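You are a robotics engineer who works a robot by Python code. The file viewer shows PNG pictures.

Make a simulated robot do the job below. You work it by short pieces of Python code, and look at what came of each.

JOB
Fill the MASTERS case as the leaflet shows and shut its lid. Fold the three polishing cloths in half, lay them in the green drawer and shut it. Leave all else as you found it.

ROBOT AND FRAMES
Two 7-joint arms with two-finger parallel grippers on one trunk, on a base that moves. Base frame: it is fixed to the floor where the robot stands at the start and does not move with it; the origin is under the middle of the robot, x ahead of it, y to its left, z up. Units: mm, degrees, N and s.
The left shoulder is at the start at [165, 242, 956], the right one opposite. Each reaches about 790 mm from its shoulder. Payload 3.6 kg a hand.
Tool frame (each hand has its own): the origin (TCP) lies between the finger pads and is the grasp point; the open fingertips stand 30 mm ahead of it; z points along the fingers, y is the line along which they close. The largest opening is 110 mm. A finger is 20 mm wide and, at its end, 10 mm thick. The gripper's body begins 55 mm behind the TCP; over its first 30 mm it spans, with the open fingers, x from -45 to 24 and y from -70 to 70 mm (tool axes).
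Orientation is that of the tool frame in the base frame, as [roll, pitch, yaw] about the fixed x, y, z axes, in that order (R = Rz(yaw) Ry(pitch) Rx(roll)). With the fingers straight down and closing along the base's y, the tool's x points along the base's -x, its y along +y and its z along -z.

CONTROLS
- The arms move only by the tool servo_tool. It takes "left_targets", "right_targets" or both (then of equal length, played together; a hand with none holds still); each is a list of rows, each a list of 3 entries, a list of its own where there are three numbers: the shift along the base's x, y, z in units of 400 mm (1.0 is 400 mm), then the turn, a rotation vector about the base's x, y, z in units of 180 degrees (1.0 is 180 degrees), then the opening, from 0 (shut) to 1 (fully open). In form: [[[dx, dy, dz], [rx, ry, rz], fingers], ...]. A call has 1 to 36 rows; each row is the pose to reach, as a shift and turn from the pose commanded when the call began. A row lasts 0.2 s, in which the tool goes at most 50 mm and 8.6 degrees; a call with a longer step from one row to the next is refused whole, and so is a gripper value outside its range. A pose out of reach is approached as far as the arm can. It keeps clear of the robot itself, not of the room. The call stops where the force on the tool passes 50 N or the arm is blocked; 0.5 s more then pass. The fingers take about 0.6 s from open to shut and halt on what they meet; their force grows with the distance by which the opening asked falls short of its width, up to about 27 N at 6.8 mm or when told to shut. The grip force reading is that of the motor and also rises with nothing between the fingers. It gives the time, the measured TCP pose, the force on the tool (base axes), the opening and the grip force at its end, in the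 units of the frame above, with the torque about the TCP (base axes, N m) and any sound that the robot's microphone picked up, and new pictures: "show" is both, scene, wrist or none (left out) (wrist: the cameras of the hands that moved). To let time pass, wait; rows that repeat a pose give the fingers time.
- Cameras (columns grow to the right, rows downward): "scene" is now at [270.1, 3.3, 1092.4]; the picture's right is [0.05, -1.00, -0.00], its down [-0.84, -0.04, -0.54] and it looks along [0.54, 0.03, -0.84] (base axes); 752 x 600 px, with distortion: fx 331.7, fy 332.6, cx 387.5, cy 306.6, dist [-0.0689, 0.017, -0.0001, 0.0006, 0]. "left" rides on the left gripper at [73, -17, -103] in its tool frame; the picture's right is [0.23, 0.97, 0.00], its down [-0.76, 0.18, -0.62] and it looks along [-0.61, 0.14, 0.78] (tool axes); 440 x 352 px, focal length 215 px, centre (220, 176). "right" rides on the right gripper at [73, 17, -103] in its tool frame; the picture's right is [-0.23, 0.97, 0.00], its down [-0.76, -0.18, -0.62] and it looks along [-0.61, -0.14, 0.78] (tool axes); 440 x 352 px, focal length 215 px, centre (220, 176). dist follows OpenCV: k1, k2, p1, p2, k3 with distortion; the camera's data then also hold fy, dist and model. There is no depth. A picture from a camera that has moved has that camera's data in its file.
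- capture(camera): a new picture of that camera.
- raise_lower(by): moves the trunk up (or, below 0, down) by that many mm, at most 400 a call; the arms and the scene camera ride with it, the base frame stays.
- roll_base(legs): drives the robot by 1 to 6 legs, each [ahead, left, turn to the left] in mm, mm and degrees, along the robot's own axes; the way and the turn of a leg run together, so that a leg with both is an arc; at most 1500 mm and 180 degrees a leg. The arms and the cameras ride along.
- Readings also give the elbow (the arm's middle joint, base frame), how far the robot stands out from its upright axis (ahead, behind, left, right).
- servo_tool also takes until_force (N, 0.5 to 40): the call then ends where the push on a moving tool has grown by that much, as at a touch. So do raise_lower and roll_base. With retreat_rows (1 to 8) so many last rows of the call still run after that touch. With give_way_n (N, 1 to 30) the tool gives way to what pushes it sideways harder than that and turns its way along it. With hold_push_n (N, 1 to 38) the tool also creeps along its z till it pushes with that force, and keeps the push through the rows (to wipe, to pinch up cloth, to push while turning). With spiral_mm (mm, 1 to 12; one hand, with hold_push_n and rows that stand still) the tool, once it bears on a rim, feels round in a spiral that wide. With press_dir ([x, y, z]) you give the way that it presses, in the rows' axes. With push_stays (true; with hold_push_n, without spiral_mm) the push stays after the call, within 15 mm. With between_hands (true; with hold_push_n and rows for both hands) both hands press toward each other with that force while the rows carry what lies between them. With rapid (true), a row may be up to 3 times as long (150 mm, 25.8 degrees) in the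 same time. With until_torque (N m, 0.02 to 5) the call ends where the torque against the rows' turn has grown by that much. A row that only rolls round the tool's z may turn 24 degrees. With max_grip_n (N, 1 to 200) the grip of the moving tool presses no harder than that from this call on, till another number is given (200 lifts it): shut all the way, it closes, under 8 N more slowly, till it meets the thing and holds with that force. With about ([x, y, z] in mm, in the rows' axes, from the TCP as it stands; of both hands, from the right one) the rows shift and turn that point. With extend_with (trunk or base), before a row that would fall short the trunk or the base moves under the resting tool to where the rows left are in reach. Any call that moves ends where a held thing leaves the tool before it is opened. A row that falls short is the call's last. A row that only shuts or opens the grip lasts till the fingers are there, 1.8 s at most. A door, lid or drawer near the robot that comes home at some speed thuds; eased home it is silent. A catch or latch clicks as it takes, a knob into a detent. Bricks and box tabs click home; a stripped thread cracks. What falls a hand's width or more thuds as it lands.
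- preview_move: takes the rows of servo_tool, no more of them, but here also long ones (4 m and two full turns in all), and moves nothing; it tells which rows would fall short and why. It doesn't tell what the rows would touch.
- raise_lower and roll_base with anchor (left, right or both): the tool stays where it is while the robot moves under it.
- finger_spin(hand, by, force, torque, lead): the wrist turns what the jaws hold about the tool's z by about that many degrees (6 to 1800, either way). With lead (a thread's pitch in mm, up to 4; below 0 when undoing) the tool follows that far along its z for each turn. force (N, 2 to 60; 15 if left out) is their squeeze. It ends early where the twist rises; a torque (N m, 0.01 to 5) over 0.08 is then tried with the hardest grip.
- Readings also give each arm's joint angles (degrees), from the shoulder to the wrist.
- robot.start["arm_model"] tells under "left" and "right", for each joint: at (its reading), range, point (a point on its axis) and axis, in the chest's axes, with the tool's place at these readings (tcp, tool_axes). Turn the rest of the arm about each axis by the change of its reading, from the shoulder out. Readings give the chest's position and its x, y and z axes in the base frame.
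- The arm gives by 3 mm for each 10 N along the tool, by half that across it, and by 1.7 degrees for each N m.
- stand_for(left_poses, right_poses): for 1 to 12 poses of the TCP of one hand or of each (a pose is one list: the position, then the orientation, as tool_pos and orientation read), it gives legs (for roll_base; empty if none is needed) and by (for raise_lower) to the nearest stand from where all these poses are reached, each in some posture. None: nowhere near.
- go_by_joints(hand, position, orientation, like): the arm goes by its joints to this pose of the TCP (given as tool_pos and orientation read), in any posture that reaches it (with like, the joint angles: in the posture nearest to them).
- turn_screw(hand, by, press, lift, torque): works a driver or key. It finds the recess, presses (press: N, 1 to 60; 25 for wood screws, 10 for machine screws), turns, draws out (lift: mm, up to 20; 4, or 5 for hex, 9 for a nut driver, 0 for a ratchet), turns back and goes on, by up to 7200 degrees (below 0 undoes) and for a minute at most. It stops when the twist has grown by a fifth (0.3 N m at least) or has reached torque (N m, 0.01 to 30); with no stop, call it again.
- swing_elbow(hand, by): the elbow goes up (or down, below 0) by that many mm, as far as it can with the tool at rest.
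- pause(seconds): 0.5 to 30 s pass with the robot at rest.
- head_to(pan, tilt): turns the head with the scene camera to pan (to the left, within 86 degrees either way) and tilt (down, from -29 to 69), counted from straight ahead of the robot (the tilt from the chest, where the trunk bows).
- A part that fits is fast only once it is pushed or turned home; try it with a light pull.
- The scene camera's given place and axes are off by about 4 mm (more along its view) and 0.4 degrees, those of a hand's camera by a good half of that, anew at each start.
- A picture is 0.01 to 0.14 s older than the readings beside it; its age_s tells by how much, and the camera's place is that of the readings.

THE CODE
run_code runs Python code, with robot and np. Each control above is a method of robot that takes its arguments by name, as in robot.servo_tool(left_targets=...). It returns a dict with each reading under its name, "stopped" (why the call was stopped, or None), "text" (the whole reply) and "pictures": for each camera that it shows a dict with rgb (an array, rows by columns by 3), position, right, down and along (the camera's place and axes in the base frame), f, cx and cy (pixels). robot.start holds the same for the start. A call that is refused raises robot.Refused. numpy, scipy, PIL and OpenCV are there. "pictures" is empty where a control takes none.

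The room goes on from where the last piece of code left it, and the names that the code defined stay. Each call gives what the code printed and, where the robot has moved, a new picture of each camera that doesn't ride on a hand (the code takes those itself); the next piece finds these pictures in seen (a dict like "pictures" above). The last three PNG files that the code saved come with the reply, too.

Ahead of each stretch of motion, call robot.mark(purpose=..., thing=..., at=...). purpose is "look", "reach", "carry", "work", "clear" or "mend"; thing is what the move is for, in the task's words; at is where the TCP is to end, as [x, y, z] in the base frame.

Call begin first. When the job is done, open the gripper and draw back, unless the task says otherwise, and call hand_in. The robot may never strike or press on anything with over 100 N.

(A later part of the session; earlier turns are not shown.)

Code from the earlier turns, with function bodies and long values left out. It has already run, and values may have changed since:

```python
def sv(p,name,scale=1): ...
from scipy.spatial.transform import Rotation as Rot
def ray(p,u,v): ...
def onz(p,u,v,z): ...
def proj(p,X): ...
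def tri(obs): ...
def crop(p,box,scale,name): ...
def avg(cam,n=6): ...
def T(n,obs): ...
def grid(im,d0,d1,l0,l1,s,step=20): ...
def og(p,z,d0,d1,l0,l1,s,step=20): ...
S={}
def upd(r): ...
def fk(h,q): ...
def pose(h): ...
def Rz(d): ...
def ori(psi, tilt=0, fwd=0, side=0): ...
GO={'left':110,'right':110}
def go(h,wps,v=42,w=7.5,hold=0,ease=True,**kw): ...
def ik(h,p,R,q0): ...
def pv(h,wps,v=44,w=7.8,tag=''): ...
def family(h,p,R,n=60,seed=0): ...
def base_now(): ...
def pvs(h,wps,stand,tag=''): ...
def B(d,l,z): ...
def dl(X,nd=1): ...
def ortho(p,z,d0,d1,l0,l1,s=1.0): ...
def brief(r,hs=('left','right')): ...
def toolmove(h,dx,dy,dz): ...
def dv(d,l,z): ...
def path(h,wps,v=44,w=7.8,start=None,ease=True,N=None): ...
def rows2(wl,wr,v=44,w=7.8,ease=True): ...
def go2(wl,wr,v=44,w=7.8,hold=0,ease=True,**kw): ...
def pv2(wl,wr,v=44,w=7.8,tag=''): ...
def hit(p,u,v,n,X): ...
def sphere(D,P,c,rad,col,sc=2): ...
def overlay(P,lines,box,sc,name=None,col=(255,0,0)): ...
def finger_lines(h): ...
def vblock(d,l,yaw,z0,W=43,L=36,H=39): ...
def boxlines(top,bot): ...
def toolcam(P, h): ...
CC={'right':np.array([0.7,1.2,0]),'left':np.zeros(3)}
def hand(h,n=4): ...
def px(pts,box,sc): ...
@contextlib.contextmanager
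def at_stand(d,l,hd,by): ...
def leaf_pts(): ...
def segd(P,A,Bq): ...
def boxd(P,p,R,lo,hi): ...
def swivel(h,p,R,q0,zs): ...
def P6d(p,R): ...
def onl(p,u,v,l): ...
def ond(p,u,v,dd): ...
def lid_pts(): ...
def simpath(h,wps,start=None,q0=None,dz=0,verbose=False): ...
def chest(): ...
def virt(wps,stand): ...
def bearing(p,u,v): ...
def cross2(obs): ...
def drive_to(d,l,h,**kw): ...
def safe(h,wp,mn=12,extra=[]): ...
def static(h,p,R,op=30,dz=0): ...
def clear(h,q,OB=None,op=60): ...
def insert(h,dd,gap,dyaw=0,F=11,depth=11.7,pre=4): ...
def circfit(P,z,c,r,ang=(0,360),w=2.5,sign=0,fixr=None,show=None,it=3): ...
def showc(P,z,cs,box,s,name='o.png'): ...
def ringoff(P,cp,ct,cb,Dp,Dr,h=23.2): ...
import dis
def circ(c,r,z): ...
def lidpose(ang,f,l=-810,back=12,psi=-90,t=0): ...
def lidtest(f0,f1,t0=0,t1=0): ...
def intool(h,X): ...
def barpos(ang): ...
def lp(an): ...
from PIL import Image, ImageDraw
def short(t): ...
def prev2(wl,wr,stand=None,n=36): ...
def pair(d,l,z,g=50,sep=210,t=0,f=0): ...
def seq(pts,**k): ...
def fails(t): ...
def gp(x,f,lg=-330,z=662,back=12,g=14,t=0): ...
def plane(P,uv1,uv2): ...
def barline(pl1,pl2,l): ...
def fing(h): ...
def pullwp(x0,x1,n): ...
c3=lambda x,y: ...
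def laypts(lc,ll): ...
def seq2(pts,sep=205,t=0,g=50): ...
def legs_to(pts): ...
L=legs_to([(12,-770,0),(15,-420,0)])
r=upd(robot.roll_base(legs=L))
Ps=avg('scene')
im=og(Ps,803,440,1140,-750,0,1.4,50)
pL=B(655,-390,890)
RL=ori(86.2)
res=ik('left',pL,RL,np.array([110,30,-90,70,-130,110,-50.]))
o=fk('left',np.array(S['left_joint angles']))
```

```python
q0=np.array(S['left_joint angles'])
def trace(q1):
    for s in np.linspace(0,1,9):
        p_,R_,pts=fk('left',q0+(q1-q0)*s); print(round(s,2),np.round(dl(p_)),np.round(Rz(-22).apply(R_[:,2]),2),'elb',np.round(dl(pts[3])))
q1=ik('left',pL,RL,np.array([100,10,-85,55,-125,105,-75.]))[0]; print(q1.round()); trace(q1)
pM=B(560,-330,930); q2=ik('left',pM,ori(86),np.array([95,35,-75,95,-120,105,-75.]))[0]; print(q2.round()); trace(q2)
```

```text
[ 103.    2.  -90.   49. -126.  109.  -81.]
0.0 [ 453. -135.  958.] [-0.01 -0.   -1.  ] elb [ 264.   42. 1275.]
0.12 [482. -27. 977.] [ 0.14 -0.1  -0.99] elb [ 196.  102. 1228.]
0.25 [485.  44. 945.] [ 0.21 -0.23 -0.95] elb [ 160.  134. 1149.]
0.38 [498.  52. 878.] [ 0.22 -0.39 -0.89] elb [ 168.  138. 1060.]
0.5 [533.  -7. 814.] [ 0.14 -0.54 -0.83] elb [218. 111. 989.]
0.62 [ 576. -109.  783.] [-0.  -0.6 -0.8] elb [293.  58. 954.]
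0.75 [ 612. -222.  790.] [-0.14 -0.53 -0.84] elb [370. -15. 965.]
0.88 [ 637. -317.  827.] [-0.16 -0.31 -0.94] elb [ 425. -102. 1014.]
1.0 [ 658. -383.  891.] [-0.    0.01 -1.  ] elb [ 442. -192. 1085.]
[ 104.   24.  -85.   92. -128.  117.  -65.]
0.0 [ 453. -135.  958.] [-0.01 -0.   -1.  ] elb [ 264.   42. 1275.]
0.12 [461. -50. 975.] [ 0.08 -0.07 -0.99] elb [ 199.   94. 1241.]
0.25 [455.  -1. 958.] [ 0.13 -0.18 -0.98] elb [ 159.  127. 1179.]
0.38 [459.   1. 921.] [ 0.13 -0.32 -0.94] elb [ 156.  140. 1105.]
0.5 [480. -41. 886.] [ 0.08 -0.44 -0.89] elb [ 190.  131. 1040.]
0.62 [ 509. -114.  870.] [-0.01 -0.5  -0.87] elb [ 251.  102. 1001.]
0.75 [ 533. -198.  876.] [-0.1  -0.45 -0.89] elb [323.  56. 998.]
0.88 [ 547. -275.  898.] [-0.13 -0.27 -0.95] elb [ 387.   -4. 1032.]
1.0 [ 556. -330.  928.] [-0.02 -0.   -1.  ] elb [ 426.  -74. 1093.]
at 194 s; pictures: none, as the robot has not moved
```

```python
pM=B(530,-320,950); q2=ik('left',pM,ori(86),np.array([100,35,-75,100,-120,110,-70.]))[0]; print(q2.round())
zs=[dl(fk('left',q0+(q2-q0)*s)[0]) for s in np.linspace(0,1,21)]; print('lowest',min(z[2] for z in zs),'leftmost',max(z[1] for z in zs))
if min(z[2] for z in zs)>895:
    r=upd(robot.go_by_joints(hand='left',position=[float(x) for x in pM],orientation=[float(x) for x in ori(86).as_euler('xyz',degrees=True)],like=[float(x) for x in q2])); brief(r,('left',))
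    def P2(dL,lL,dR,lR,z,g,f=0,yaw=-3.8,t=0): return (B(dL,lL,z),ori(90+yaw,t,f),g),(B(dR,lR,z),ori(-90+yaw,t,f),g)
    hl,hr=P2(655,-390,643,-600,868,56)
    wl=[(B(630,-375,915),hl[1],56),hl]; wr=[(B(600,-605,945),hr[1],56),(B(638,-600,905),hr[1],56),hr]
    pv2(wl,wr)
```

```text
[ 106.   28.  -84.  100. -127.  119.  -61.]
lowest 890.7 leftmost -4.7
at 194 s; pictures: none, as the robot has not moved
```

```python
robot.mark(purpose="reach",thing="red polishing cloth",at=list(B(655,-390,835)))
r=upd(robot.go_by_joints(hand='left',position=[float(x) for x in pM],orientation=[float(x) for x in ori(86).as_euler('xyz',degrees=True)],like=[float(x) for x in q2])); brief(r,('left',))
def PP(dL,lL,dR,lR,z,g,f=0,yaw=-3.8,t=0): return (B(dL,lL,z),ori(90+yaw,t,f),g),(B(dR,lR,z),ori(-90+yaw,t,f),g)
hl,hr=PP(655,-390,643,-600,868,56)
wl=[(B(630,-375,915),hl[1],56),hl]; wr=[(B(600,-605,945),hr[1],56),(B(638,-600,905),hr[1],56),hr]
pv2(wl,wr)
```

```text
t 198.2 stopped: None
left dl [ 530.  -320.2  949.5] ori [179.9, 0.1, -71.8] F [-0.4, 0.3, 0.2] Tq [-0.04, -0.05, -0.01] open 56.2 gf 0.0 q [107.5, 27.7, -85.7, 100.1, -125.2, 117.4, -60.2] elb [ 419.  -55. 1111.]
  | stops so far: 1
 7 rows: every row is in reach
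at 198 s; pictures: scene
```

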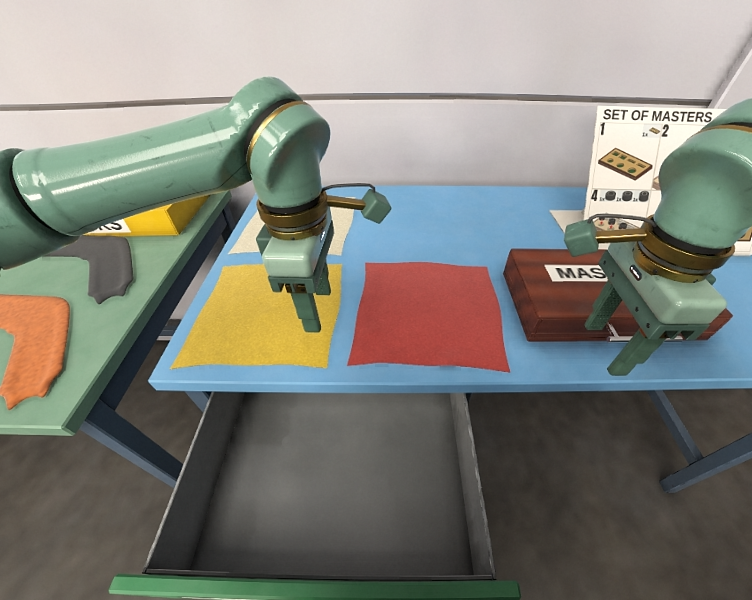

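```python
pts=[(650,-495,868,0),(650,-495,835,0),(650,-495,950,0),(520,-420,950,3),(435,-350,900,7),(435,-350,775,7),(400,-350,745,7),(339,-350,672,7),(339,-350,760,5),(400,-350,900,0)]
a_,b_=seq2(pts,208); t=fails(prev2(a_,b_)); print(t)
if t=='OK':
    r=go2(wl,wr)
    Ps=avg('scene'); PL=hand('left'); PR=hand('right')
    W=Image.new('RGB',(1760,704)); 
    for i,Q in enumerate((PL,PR)): W.paste(Image.fromarray(np.clip(Q['rgb'],0,255).astype('uint8')).resize((880,704),Image.BICUBIC),(880*i,0))
    W.save('a.png')
    im=overlay(Ps,fing('left')+fing('right'),(320,200,540,390),5,'o.png')
```

```text
OK
t 200.1 stopped: None
left dl [ 655.6 -389.7  868.5] ori [179.9, 0.0, -71.9] F [-0.2, -0.1, 0.4] Tq [0.03, -0.02, 0.0] open 56.2 gf 0.1 q [101.1, 1.4, -91.4, 48.8, -124.4, 105.3, -79.2] elb [ 440. -196. 1075.]
right dl [ 643.  -600.5  868.3] ori [-180.0, 0.1, 108.3] F [0.1, -0.2, 0.3] Tq [0.04, 0.03, 0.0] open 56.6 gf 0.1 q [107.4, 27.0, -102.6, 71.5, -112.9, 96.6, -72.4] elb [ 415. -774. 1103.]
  | left joints allow a turn about the tool's z of: [90.0, -260.0]
  | right joints allow a turn about the tool's z of: [260.0, -100.0]
  | stops so far: 1
at 200 s; pictures: scene, a.png, o.png
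```

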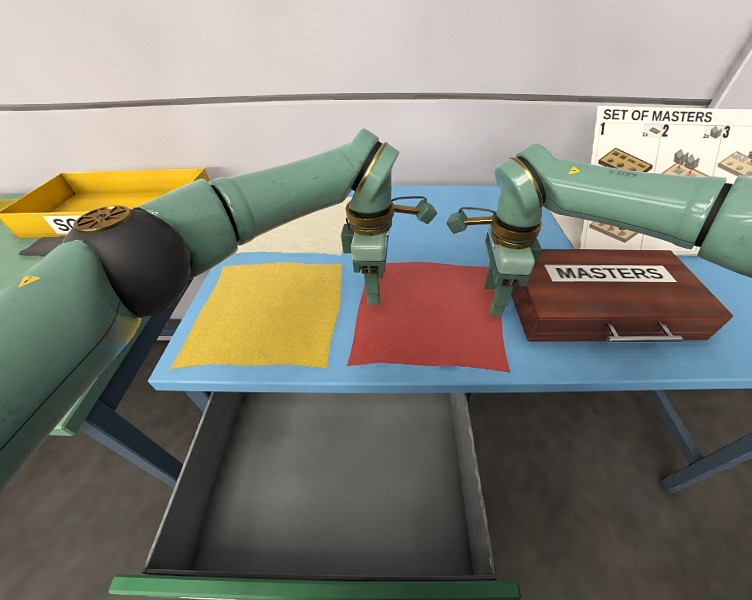

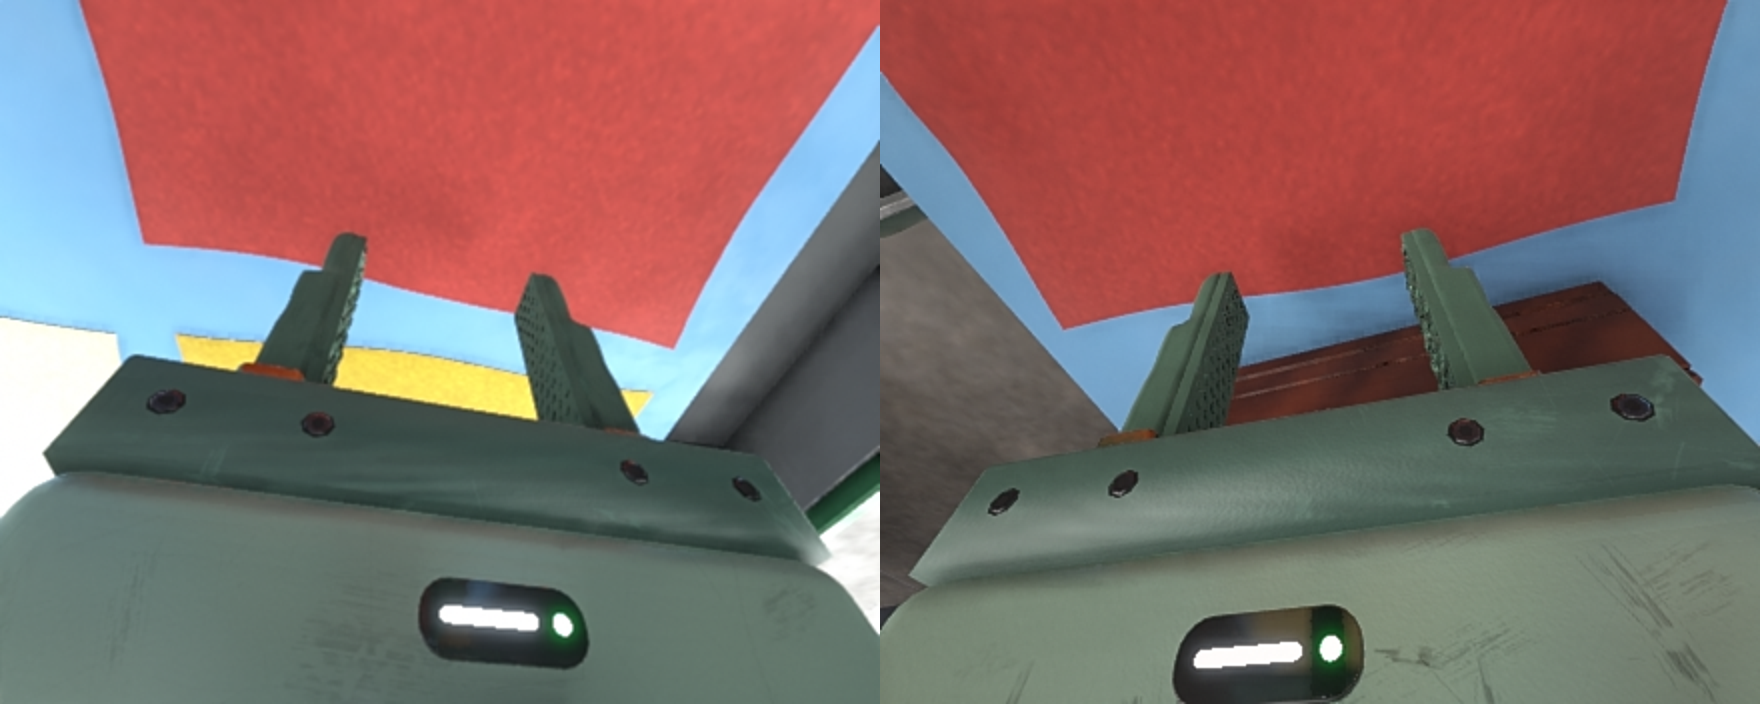

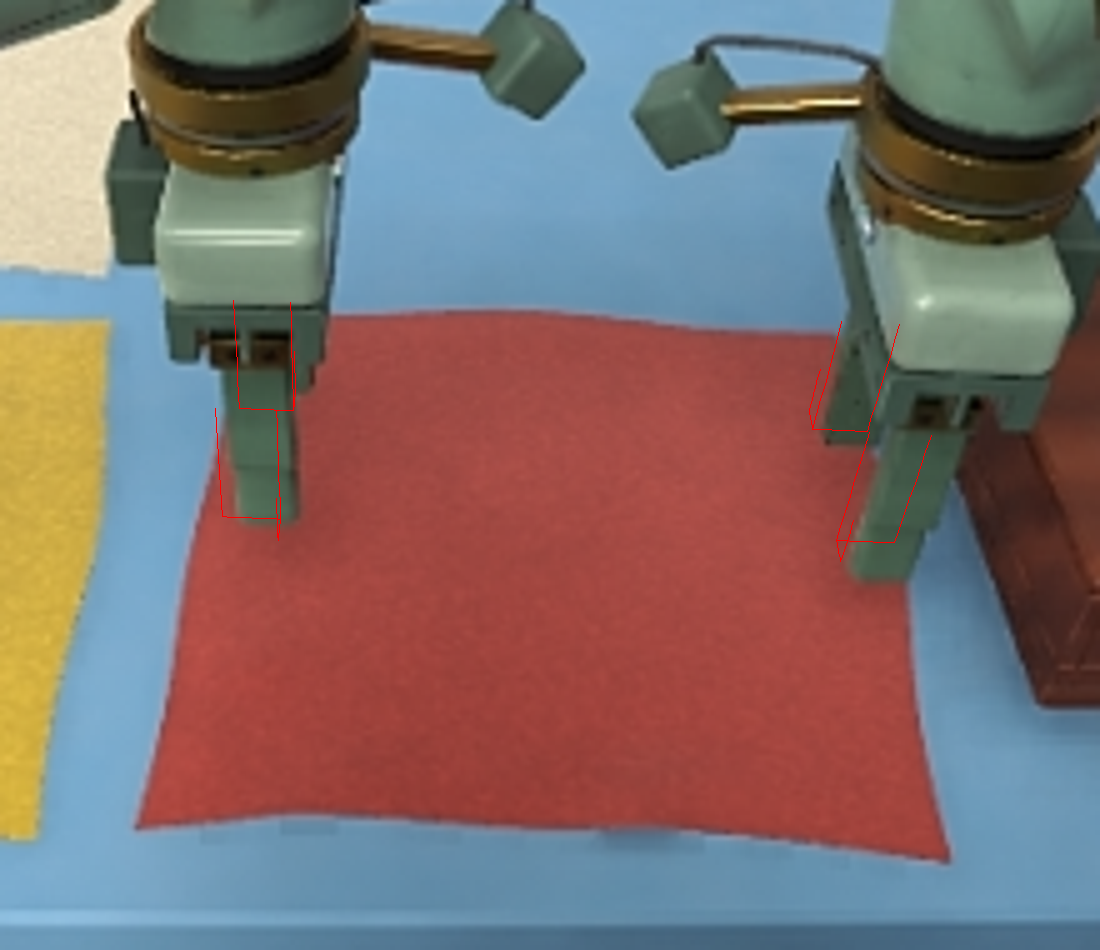

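```python
pa=np.array(PL['position']); CC['left']=np.array([-0.7,-2.8,0.]); PL=hand('left'); print(pose('left')[1].inv().apply(np.array(PL['position'])-pa).round(2))
def side(P,uv1,uv2,Lside=None,zs=(790,800,810)):
    for z in zs:
        A=dl(onz(P,*uv1,z)); C=dl(onz(P,*uv2,z)); print(z,A[:2],C[:2],'len %.1f'%np.linalg.norm(A-C),'mid',((A+C)/2)[:2].round(1))
side(PL,(72.5,121.5),(337.5,174.5)); side(PR,(397.5,100),(91.5,164.5))
imL=overlay(PL,fing('left'),(140,100,310,220),4,'a.png'); imR=overlay(PR,fing('right'),(140,100,310,220),4,'b.png')
```

```text
[0.7 2.8 0. ]
790 [ 781.1 -363.7] [ 517.6 -345.1] len 264.2 mid [ 649.4 -354.4]
800 [ 774.7 -369.3] [ 525.7 -351.7] len 249.6 mid [ 650.2 -360.5]
810 [ 768.2 -374.8] [ 533.9 -358.3] len 234.9 mid [ 651.  -366.6]
790 [ 789.5 -633. ] [ 499.6 -614.4] len 290.5 mid [ 644.6 -623.7]
800 [ 782.6 -627.3] [ 508.7 -609.7] len 274.5 mid [ 645.6 -618.5]
810 [ 775.7 -621.5] [ 517.8 -605. ] len 258.4 mid [ 646.8 -613.2]
at 200 s; pictures: a.png, b.png
```

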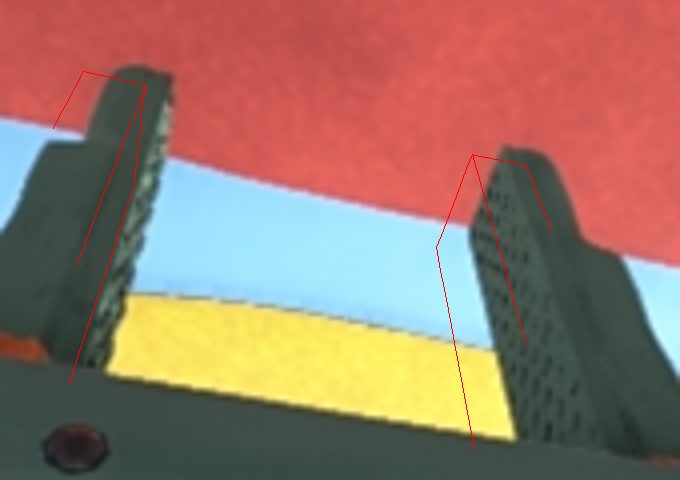

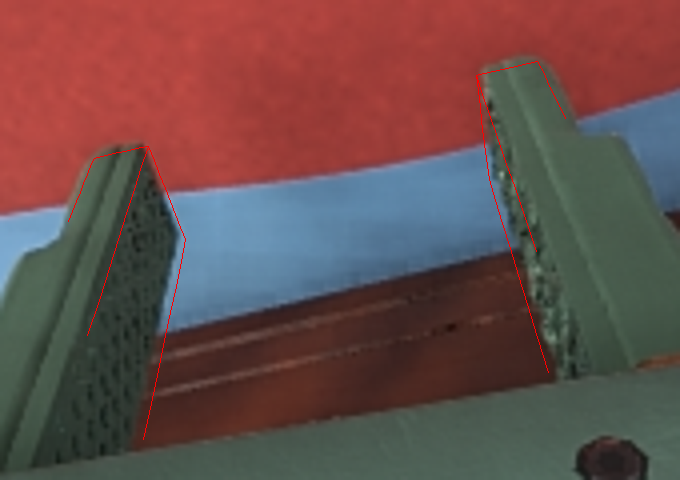

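```python
CC['left']=np.array([1.5,2.6,0.6]); PL=hand('left'); side(PL,(72.5,121.5),(337.5,174.5),zs=(791,))
tl=(B(655.5,-384,827),hl[1],56); tr=(B(647.5,-595,843),hr[1],56)
r=go2([tl],[tr],v=22)
def bal():
    for h in ('left','right'):
        F=np.array(S[h+'_wrist_force']); Tq=pose(h)[1].inv().apply(S[h+'_wrist_torque']); print(h,'dl',dl(pose(h)[0]),'F',Rz(-22).apply(F).round(1),'mean',S.get(h+'_mean force'),'Tq tool',Tq.round(3),'open',S[h+'_opening'],'gf',S[h+'_gripper_force'])
bal()
robot.mark(purpose="work",thing="red polishing cloth",at=list(B(655.5,-384,821)))
still=[[[0,0,0],[0,0,0],56/110]]*6
r=upd(robot.servo_tool(left_targets=still,right_targets=still,hold_push_n=7)); print(r['stopped'],r['time']); bal()
print(r['text'][-600:])
```

```text
791 [ 786.4 -362.1] [ 523.5 -343.6] len 263.6 mid [ 655.  -352.8]
t 201.2 stopped: None
left dl [ 656.  -384.   827.3] ori [-180.0, -0.1, -72.0] F [-0.2, 0.1, 0.1] Tq [-0.02, -0.02, -0.01] open 56.2 gf 0.0 q [96.8, 1.6, -91.9, 47.8, -125.0, 100.7, -78.2] elb [ 439. -195. 1051.]
right dl [ 648.1 -595.2  842.6] ori [179.9, 0.1, 108.3] F [0.0, -0.3, 0.0] Tq [0.04, 0.02, 0.0] open 56.6 gf 0.1 q [104.5, 25.2, -102.7, 68.7, -113.3, 94.0, -71.9] elb [ 419. -765. 1088.]
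  | left joints allow a turn about the tool's z of: [90.0, -260.0]
  | right joints allow a turn about the tool's z of: [260.0, -100.0]
  | stops so far: 1
left dl [ 656.  -384.   827.3] F [-0.1  0.2  0.1] mean [-0.37, 0.07, 0.45] Tq tool [0.013 0.025 0.01 ] open 56.2 gf 0.0
right dl [ 648.1 -595.2  842.6] F [-0.1 -0.3  0. ] mean [0.19, 0.02, 0.39] Tq tool [0.006 0.044 0.   ] open 56.6 gf 0.1
None 202.5
left dl [ 655.3 -384.1  825.8] F [ 3.4 -0.8  7.7] mean [1.85, 0.56, 5.72] Tq tool [-0.035 -0.053  0.01 ] open 56.0 gf 0.1
right dl [ 647.  -594.4  836.7] F [-0.9  0.   8.1] mean [-0.05, -0.01, 3.96] Tq tool [ 0.082 -0.089 -0.   ] open 54.5 gf 2.8
-0.11, 0.05, 0.0]
right_opening: 54.5
right_gripper_force: 2.8
right_joint angles: [103.8, 24.9, -102.7, 68.3, -113.5, 93.4, -71.6]
right_elbow: [661.3, -573.0, 1084.1]
left joints allow a turn about the tool's z of: [90.0, -260.0]
right joints allow a turn about the tool's z of: [260.0, -100.0]
trunk travel left (down, up): [-208.0, 555.0]
robot x, y, heading: [160.9, -397.7, 21.7]
stands out: [690.0, 310.0, 300.0, 420.0]
chest position: [240.9, -366.0, 1095.9]
chest axes: [[0.9027, 0.3569, -0.2404], [-0.3677, 0.9299, 0.0], [0.2235, 0.0884, 0.9707]]
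head pan, tilt: [0.0, 45.9]
stops so far: 1
at 203 s; pictures: scene
```

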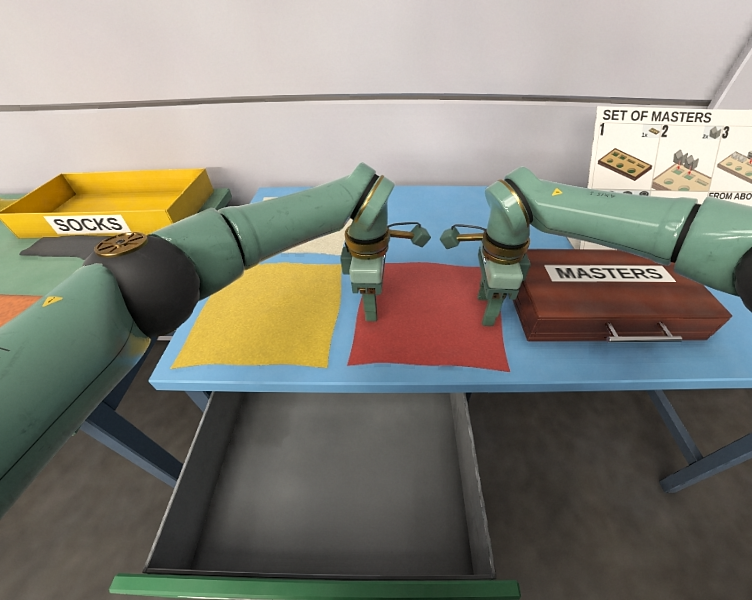

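```python
rvL=list(pose('left')[1].apply([np.radians(-0.3),0,0])/np.pi)
ops=list(np.linspace(56,0,12)[1:])+[0]
rl=[[[0,0,0],rvL,o/110] for o in ops]; rr=[[[0,0,0],[0,0,0],o/110] for o in ops]
r=upd(robot.servo_tool(left_targets=rl,right_targets=rr,hold_push_n=7)); GO['left']=GO['right']=0; print(r['stopped'],r['time']); bal()
def views(box=(300,190,560,400),sc=4):
    global Ps,PL,PR
    Ps=avg('scene'); PL=hand('left'); PR=hand('right')
    W=Image.new('RGB',(1760,704))
    for i,Q in enumerate((PL,PR)): W.paste(Image.fromarray(np.clip(Q['rgb'],0,255).astype('uint8')).resize((880,704),Image.BICUBIC),(880*i,0))
    W.save('a.png'); crop(Ps,box,sc,'b.png')
views()
```

```text
None 207.1
left dl [ 654.7 -383.9  825.8] F [-0.6  0.4  7. ] mean [-0.51, -0.18, 6.95] Tq tool [-0.007 -0.076 -0.   ] open 2.5 gf 26.4
right dl [ 647.3 -594.   836.7] F [-0.4 -0.5  6.6] mean [-0.83, -0.32, 6.87] Tq tool [ 0.022 -0.035 -0.01 ] open 2.3 gf 27.1
at 207 s; pictures: scene, a.png, b.png
```

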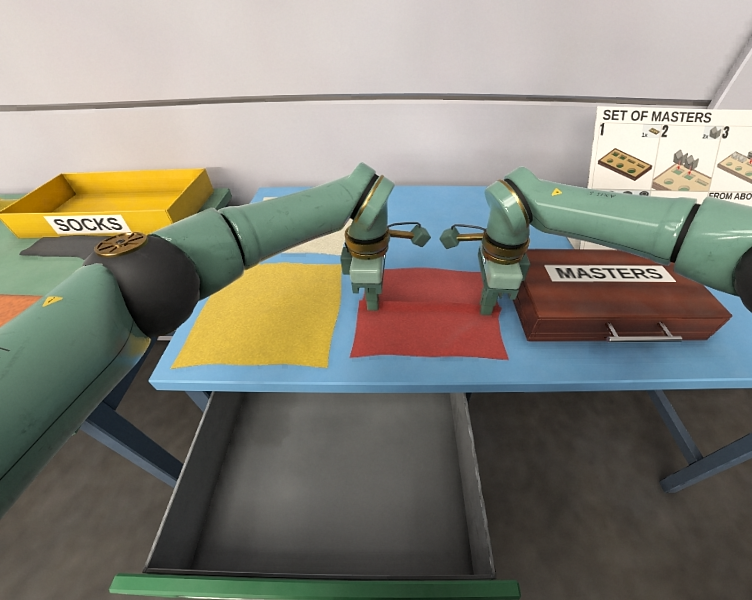

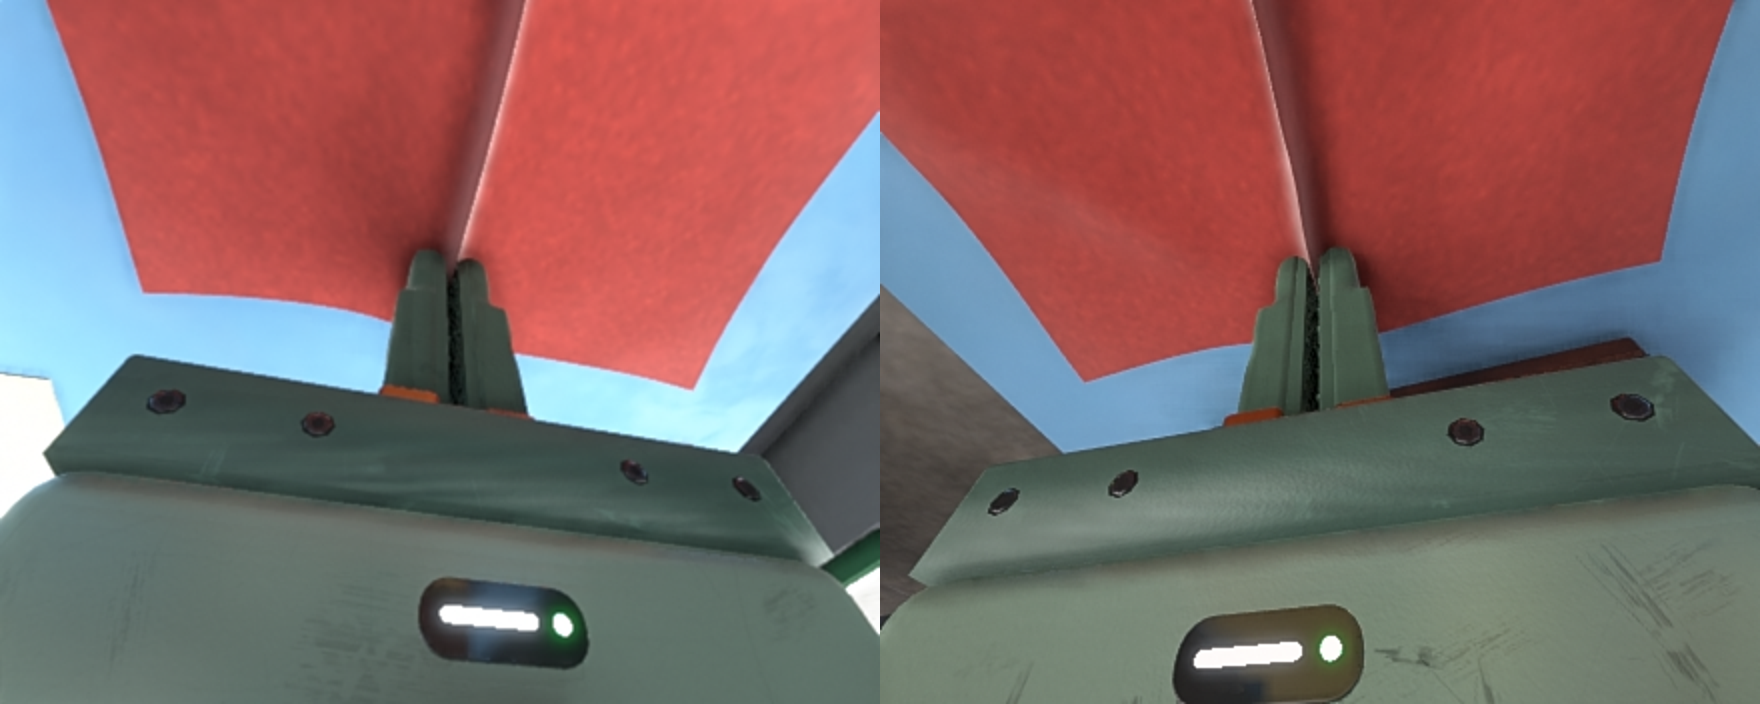

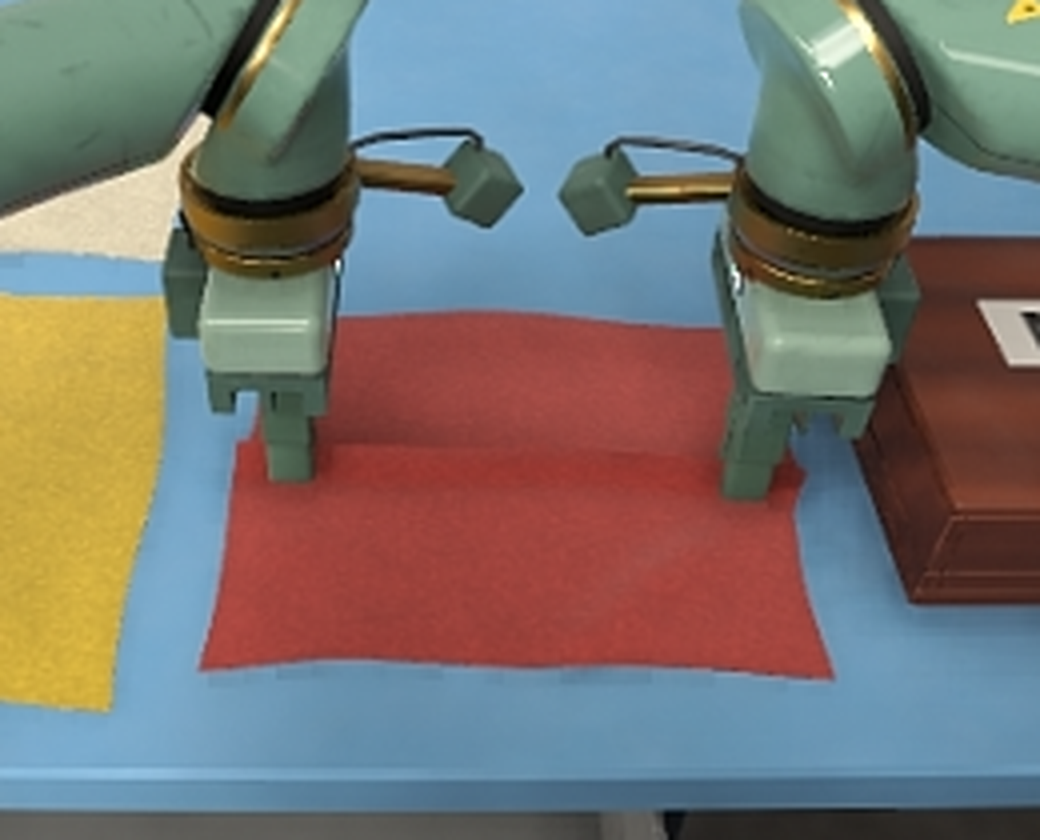

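```python
def halves(h,P,far,near):
    zt=pose(h)[0][2]-31
    A=intool(h,onz(P,*far,zt)); C=intool(h,onz(P,*near,zt)); print(h,'far',A.round(1),'near',C.round(1))
halves('left',PL,(71,146.5),(346.5,194.5)); halves('right',PR,(390.5,130.5),(102.5,190.5))
GRIP={h:pose(h) for h in ('left','right')}
def both(dd,dl_,dz,yaw=0,f=0,g=0,shrink=0):
    """both hands moved rigidly from their pinch poses: shift of the middle, yaw about the middle, lean f about the fingertips"""
    mid=(GRIP['left'][0]+GRIP['right'][0])/2; out=[]
    for h in ('left','right'):
        p,R=GRIP[h]; Y=Rz(yaw); v=p-mid; v=v*(1-shrink/ (2*np.linalg.norm(v)))
        Q=Rot.from_rotvec(dv(0,-1,0)*np.radians(f))
        out.append((mid+Y.apply(v)+dv(dd,dl_,dz),Q*Y*R,g))
    return out
print((Rot.from_rotvec(dv(0,-1,0)*np.radians(10))*ori(90)*ori(90,0,10).inv()).magnitude())
w=[both(0,0,40),both(0,0,90),both(-10,5,135)]
robot.mark(purpose="work",thing="red polishing cloth",at=list(w[-1][0][0]))
r=go2([x[0] for x in w],[x[1] for x in w],v=22)
views((280,120,580,400),3)
```

```text
left far [ -28.5 -105.    30.8] near [-25.9 114.3  31.2]
right far [-19.9 115.1  31.4] near [ -24.1 -107.8   30.7]
2.744826485014721e-16
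t 209.2 stopped: None
left dl [ 645.5 -379.1  957.7] ori [179.9, -0.3, -72.0] F [0.3, -1.2, -0.2] Tq [0.0, -0.01, 0.0] open 2.5 gf 27.5 q [111.4, 5.2, -92.4, 55.2, -119.9, 113.3, -80.8] elb [ 439. -175. 1131.]
right dl [ 637.5 -589.8  967.7] ori [-180.0, -0.1, 108.2] F [-0.2, 1.2, -0.3] Tq [0.01, 0.04, -0.01] open 2.3 gf 27.1 q [118.7, 26.1, -102.7, 72.0, -109.6, 107.1, -76.4] elb [ 409. -769. 1159.]
  | left joints allow a turn about the tool's z of: [90.0, -270.0]
  | right joints allow a turn about the tool's z of: [270.0, -90.0]
  | stops so far: 1
at 211 s; pictures: scene, a.png, b.png
```

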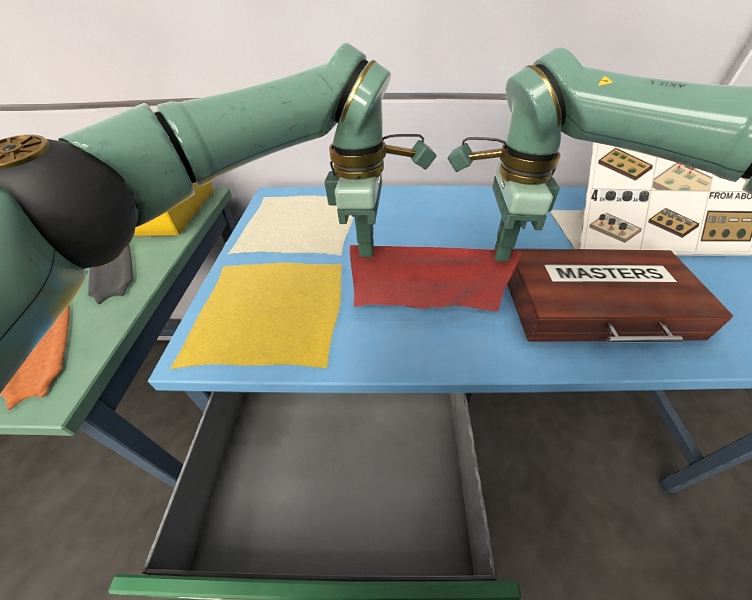

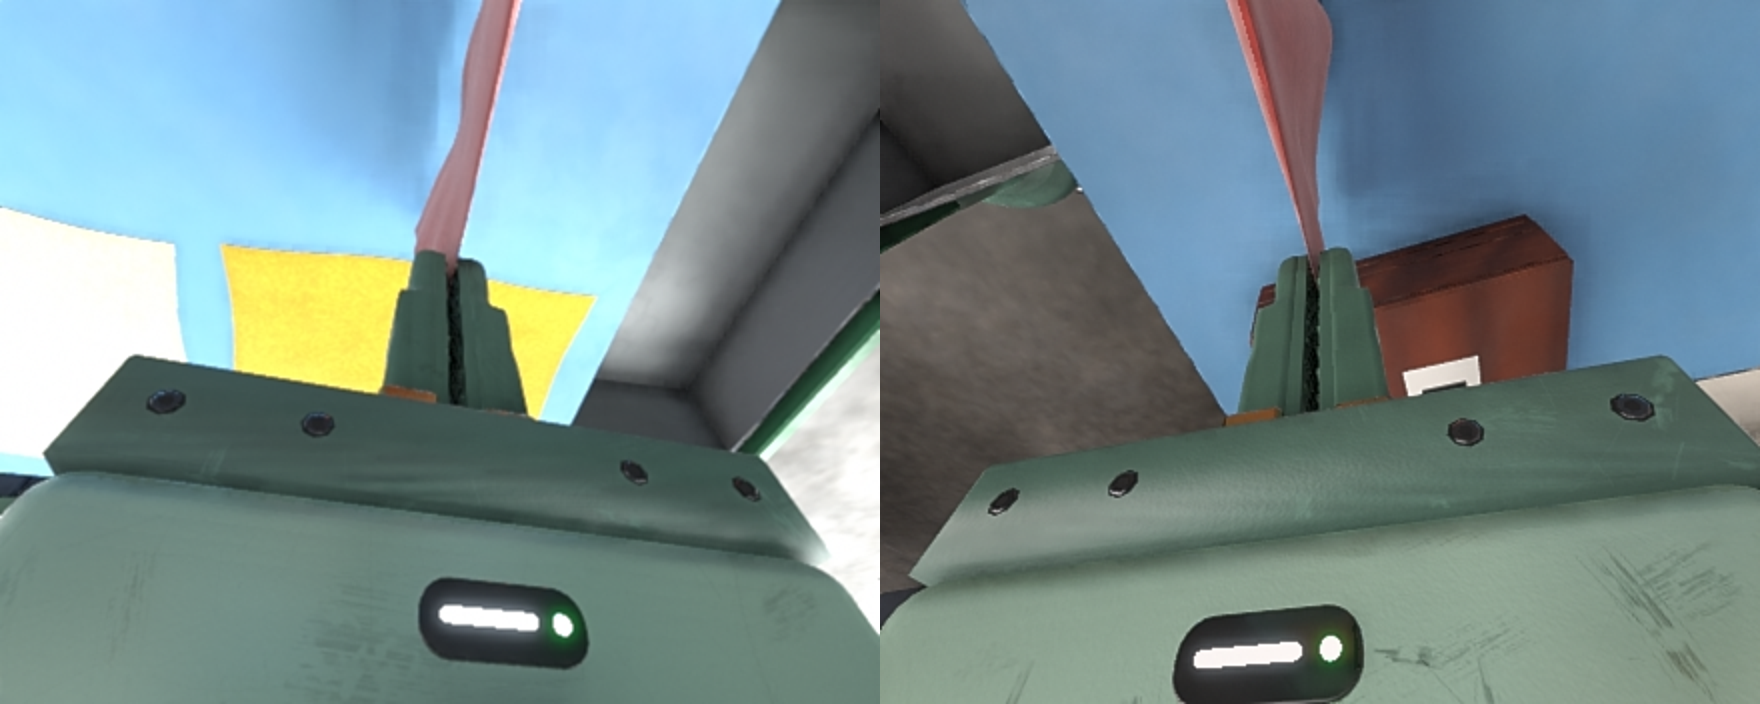

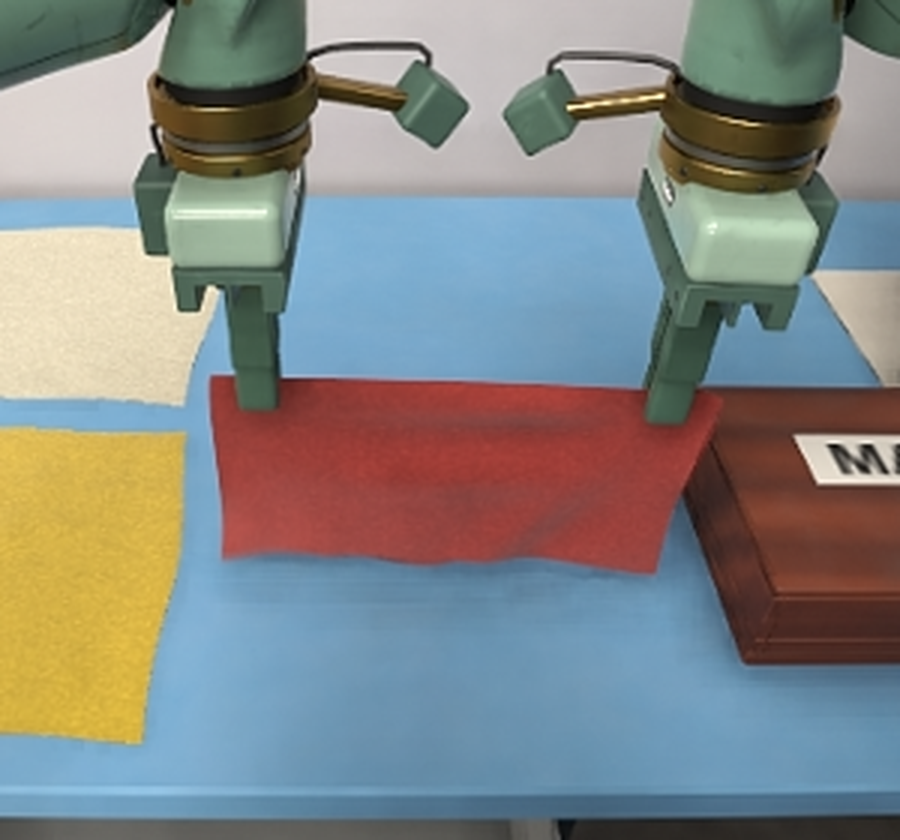

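```python
crop(Ps,(100,370,540,600),3,'a.png')
for z in (625,635,645):
    print('floor',z,'L',dl(onz(Ps,218,483,z)),'R',dl(onz(Ps,465,483,z)),'FL',dl(onz(Ps,193.5,568,z)))
for z in (740,750,760):
    print('rim',z,'L',dl(onz(Ps,179,483,z)),'R',dl(onz(Ps,481,483,z)),'FL',dl(onz(Ps,146.5,571,z)),'FR',dl(onz(Ps,494,577,z)),'panel',dl(onz(Ps,300,577.5,z)))
print('bench edge',dl(onz(Ps,250,384,802)),dl(onz(Ps,450,384,802)))
```

```text
floor 625 L [ 396.8 -116.3  625. ] R [ 397.4 -551.2  625. ] FL [ 273.8 -117.6  625. ]
floor 635 L [ 394.1 -121.1  635. ] R [ 394.6 -549.   635. ] FL [ 273.1 -122.4  635. ]
floor 645 L [ 391.3 -125.9  645. ] R [ 391.8 -546.8  645. ] FL [ 272.3 -127.1  645. ]
rim 740 L [ 363.7 -113.7  740. ] R [ 365.  -548.9  740. ] FL [ 260.5 -114.   740. ] FR [ 256.1 -544.6  740. ] panel [ 257.6 -307.7  740. ]
rim 750 L [ 361.  -119.7  750. ] R [ 362.2 -546.2  750. ] FL [ 259.8 -120.   750. ] FR [ 255.5 -542.   750. ] panel [ 257.  -309.8  750. ]
rim 760 L [ 358.3 -125.6  760. ] R [ 359.5 -543.6  760. ] FL [ 259.1 -125.9  760. ] FR [ 254.9 -539.4  760. ] panel [ 256.3 -311.9  760. ]
bench edge [ 491.3 -204.2  802. ] [ 490.3 -512.1  802. ]
at 211 s; pictures: a.png
```

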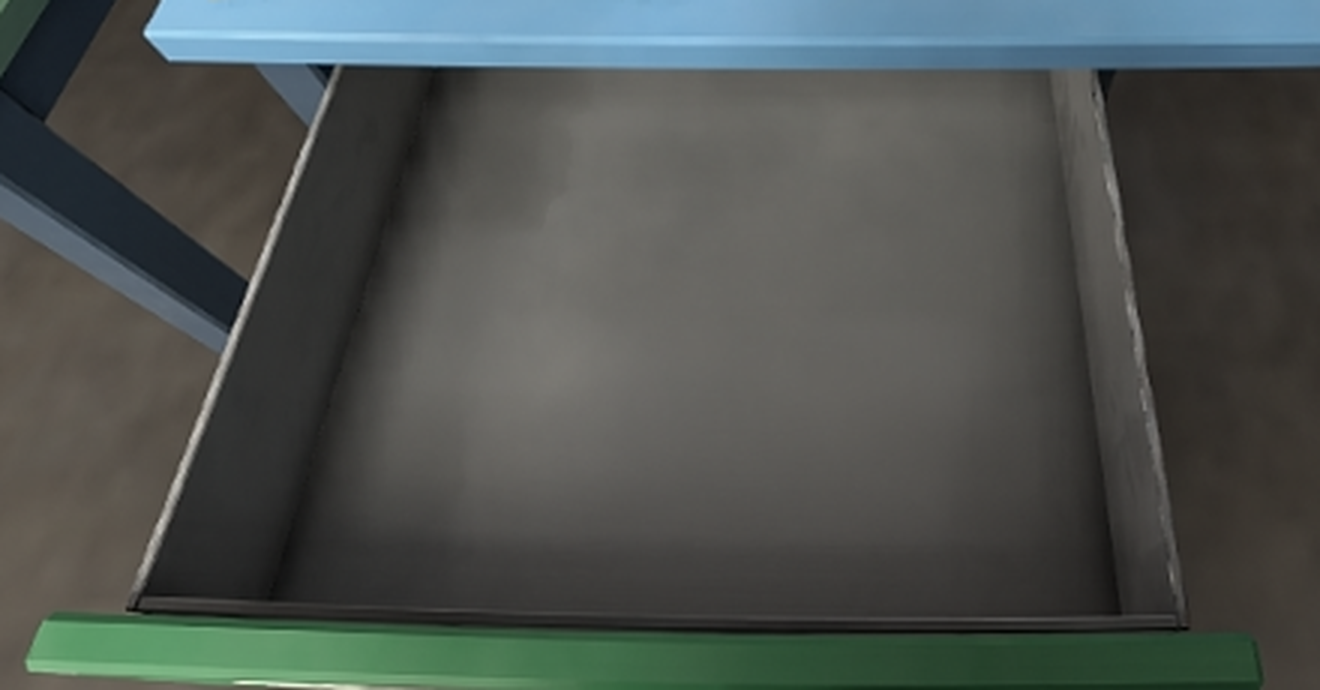

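```python
def laypath(dmid,dlat,yaw,dzf=-156,dend=346,sh=3):
    o=lambda d_:d_-dmid
    return [both(o(531),dlat*0.6,130,yaw*0.6,3,0,sh),both(o(456),dlat*0.95,80,yaw,6,0,sh),both(o(448),dlat,20,yaw,7,0,sh),both(o(445),dlat,-20,yaw,7,0,sh),
            both(o(438),dlat,dzf+98,yaw,7,0,sh),both(o(416),dlat,dzf+78,yaw,7,0,sh),both(o(384),dlat,dzf+44,yaw,7,0,sh),both(o(360),dlat,dzf+16,yaw,7,0,sh),both(o(dend),dlat,dzf,yaw,7,0,sh)]
w=laypath(651,150,2.6)
wl=[x[0] for x in w]; wr=[x[1] for x in w]
print([dl(x[0]) for x in (wl[-1],wr[-1])])
t=pv2(wl,wr,v=22)
if 'every row is in reach' in t['text']:
    robot.mark(purpose="carry",thing="red polishing cloth",at=list(wl[-1][0]))
    r=go2(wl,wr,v=22); bal()
    views((140,330,540,600),3)
```

```text
[array([ 344.9, -235.3,  669.9]), array([ 347.1, -442.6,  680.6])]
 25 rows: every row is in reach
t 216.1 stopped: None
left dl [ 344.5 -234.7  669.7] ori [-173.1, 0.1, -69.2] F [0.2, -0.1, 0.6] Tq [0.02, 0.04, 0.01] open 2.5 gf 27.2 q [90.5, 38.8, -132.2, 129.8, -163.9, 75.9, -1.7] elb [ 376.    4. 1012.]
right dl [ 346.4 -442.4  681. ] ori [172.6, -0.2, 110.6] F [0.5, 0.2, 0.4] Tq [-0.02, 0.09, 0.0] open 2.3 gf 26.9 q [84.3, 12.0, -118.4, 116.9, -156.9, 89.9, 1.7] elb [ 413. -696.  973.]
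  | left joints allow a turn about the tool's z of: [180.0, -170.0]
  | right joints allow a turn about the tool's z of: [180.0, -210.0]
  | stops so far: 1
left dl [ 344.5 -234.7  669.7] F [ 0.1 -0.2  0.6] mean [-0.51, -0.18, 6.95] Tq tool [-0.03  -0.034 -0.006] open 2.5 gf 27.2
right dl [ 346.4 -442.4  681. ] F [ 0.5 -0.   0.4] mean [-0.83, -0.32, 6.87] Tq tool [0.091 0.013 0.002] open 2.3 gf 26.9
at 216 s; pictures: scene, a.png, b.png
```

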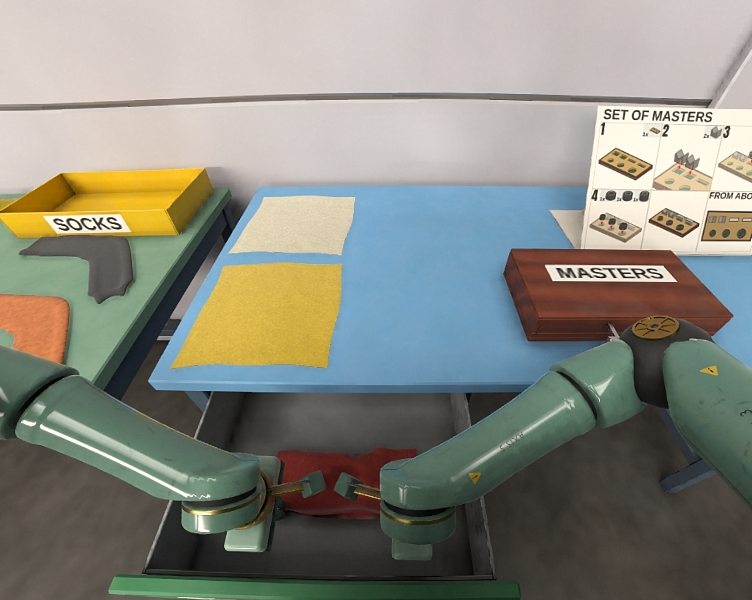

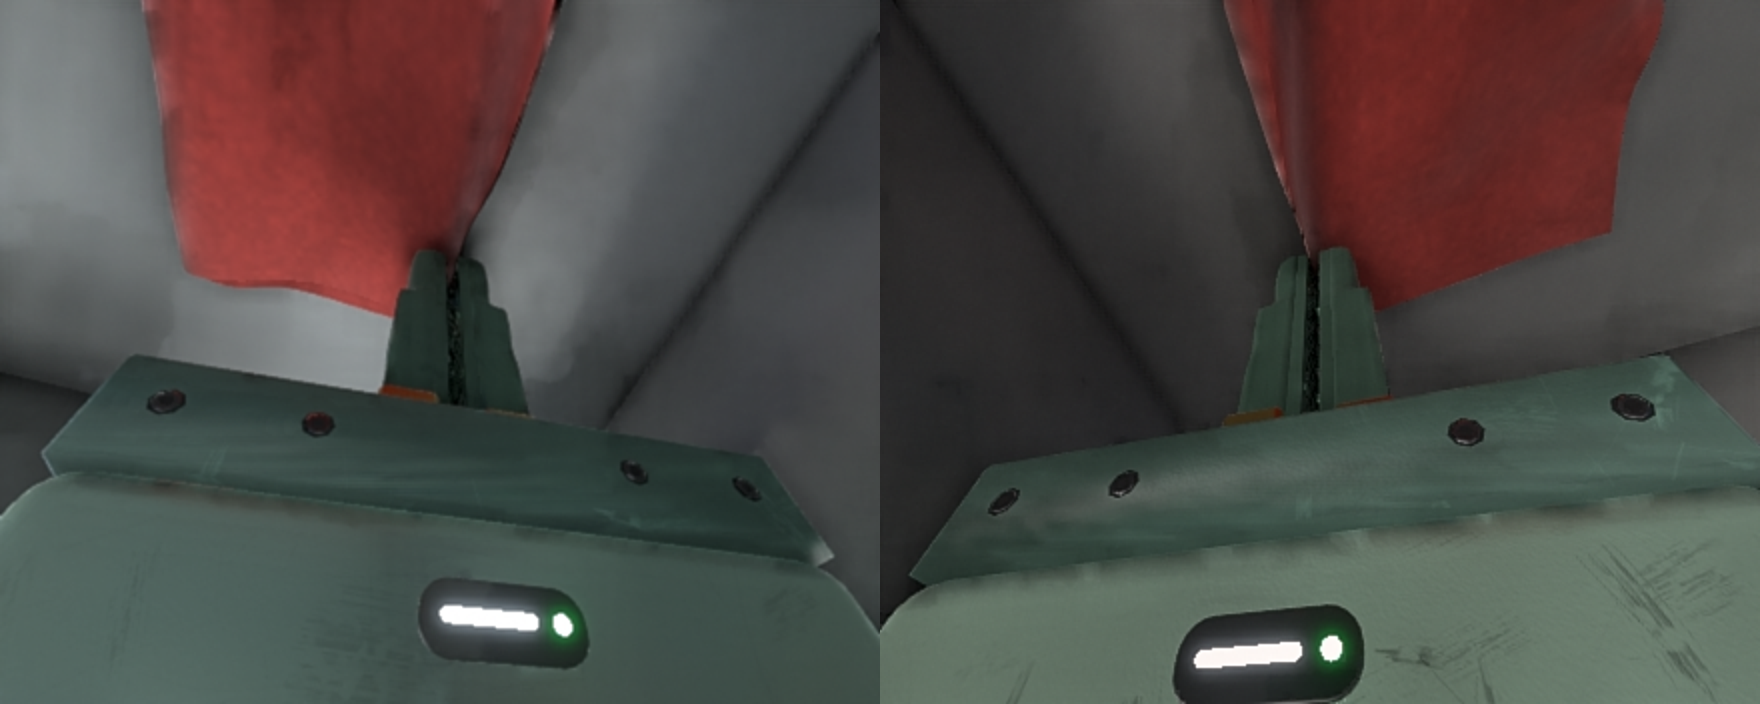

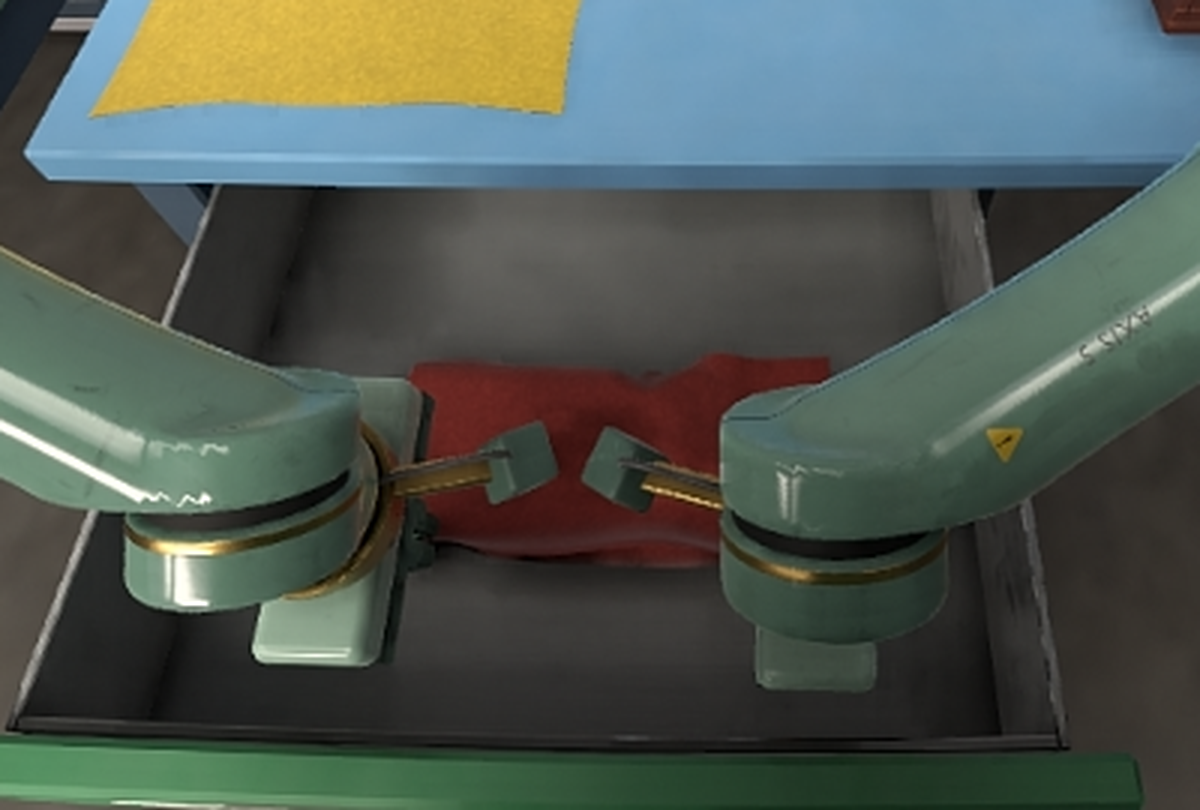

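```python
for h,Q,pts in (('left',PL,[(93.5,135),(82,75),(73,5)]),('right',PR,[(366,116.5),(374,52),(391,12)])):
    zf=GRIP[h][0][2]-30-168
    print(h,'tip',dl(pose(h)[0]+pose(h)[1].apply([0,0,30])),[dl(onz(Q,*uv,zf+2))[:2] for uv in pts])
im=og(Ps,637,260,520,-560,-100,2.5,20); (im if hasattr(im,'save') else Image.fromarray(im)).save('o.png')
def bright(Q,box,sc,name,g=0.6):
    A=np.clip(Q['rgb'],0,255)/255.; A=(A**g*255).astype('uint8'); Image.fromarray(A).crop(box).resize(((box[2]-box[0])*sc,(box[3]-box[1])*sc),Image.BICUBIC).save(name)
bright(Ps,(260,435,440,535),7,'a.png')
```

```text
left tip [ 348.1 -234.7  639.9] [array([ 449.9, -206.9]), array([ 450.8, -252.3]), array([ 448.8, -290.2])]
right tip [ 350.3 -442.4  651.3] [array([ 462.9, -463.9]), array([ 460.8, -418.3]), array([ 467.2, -398.8])]
at 216 s; pictures: o.png, a.png
```

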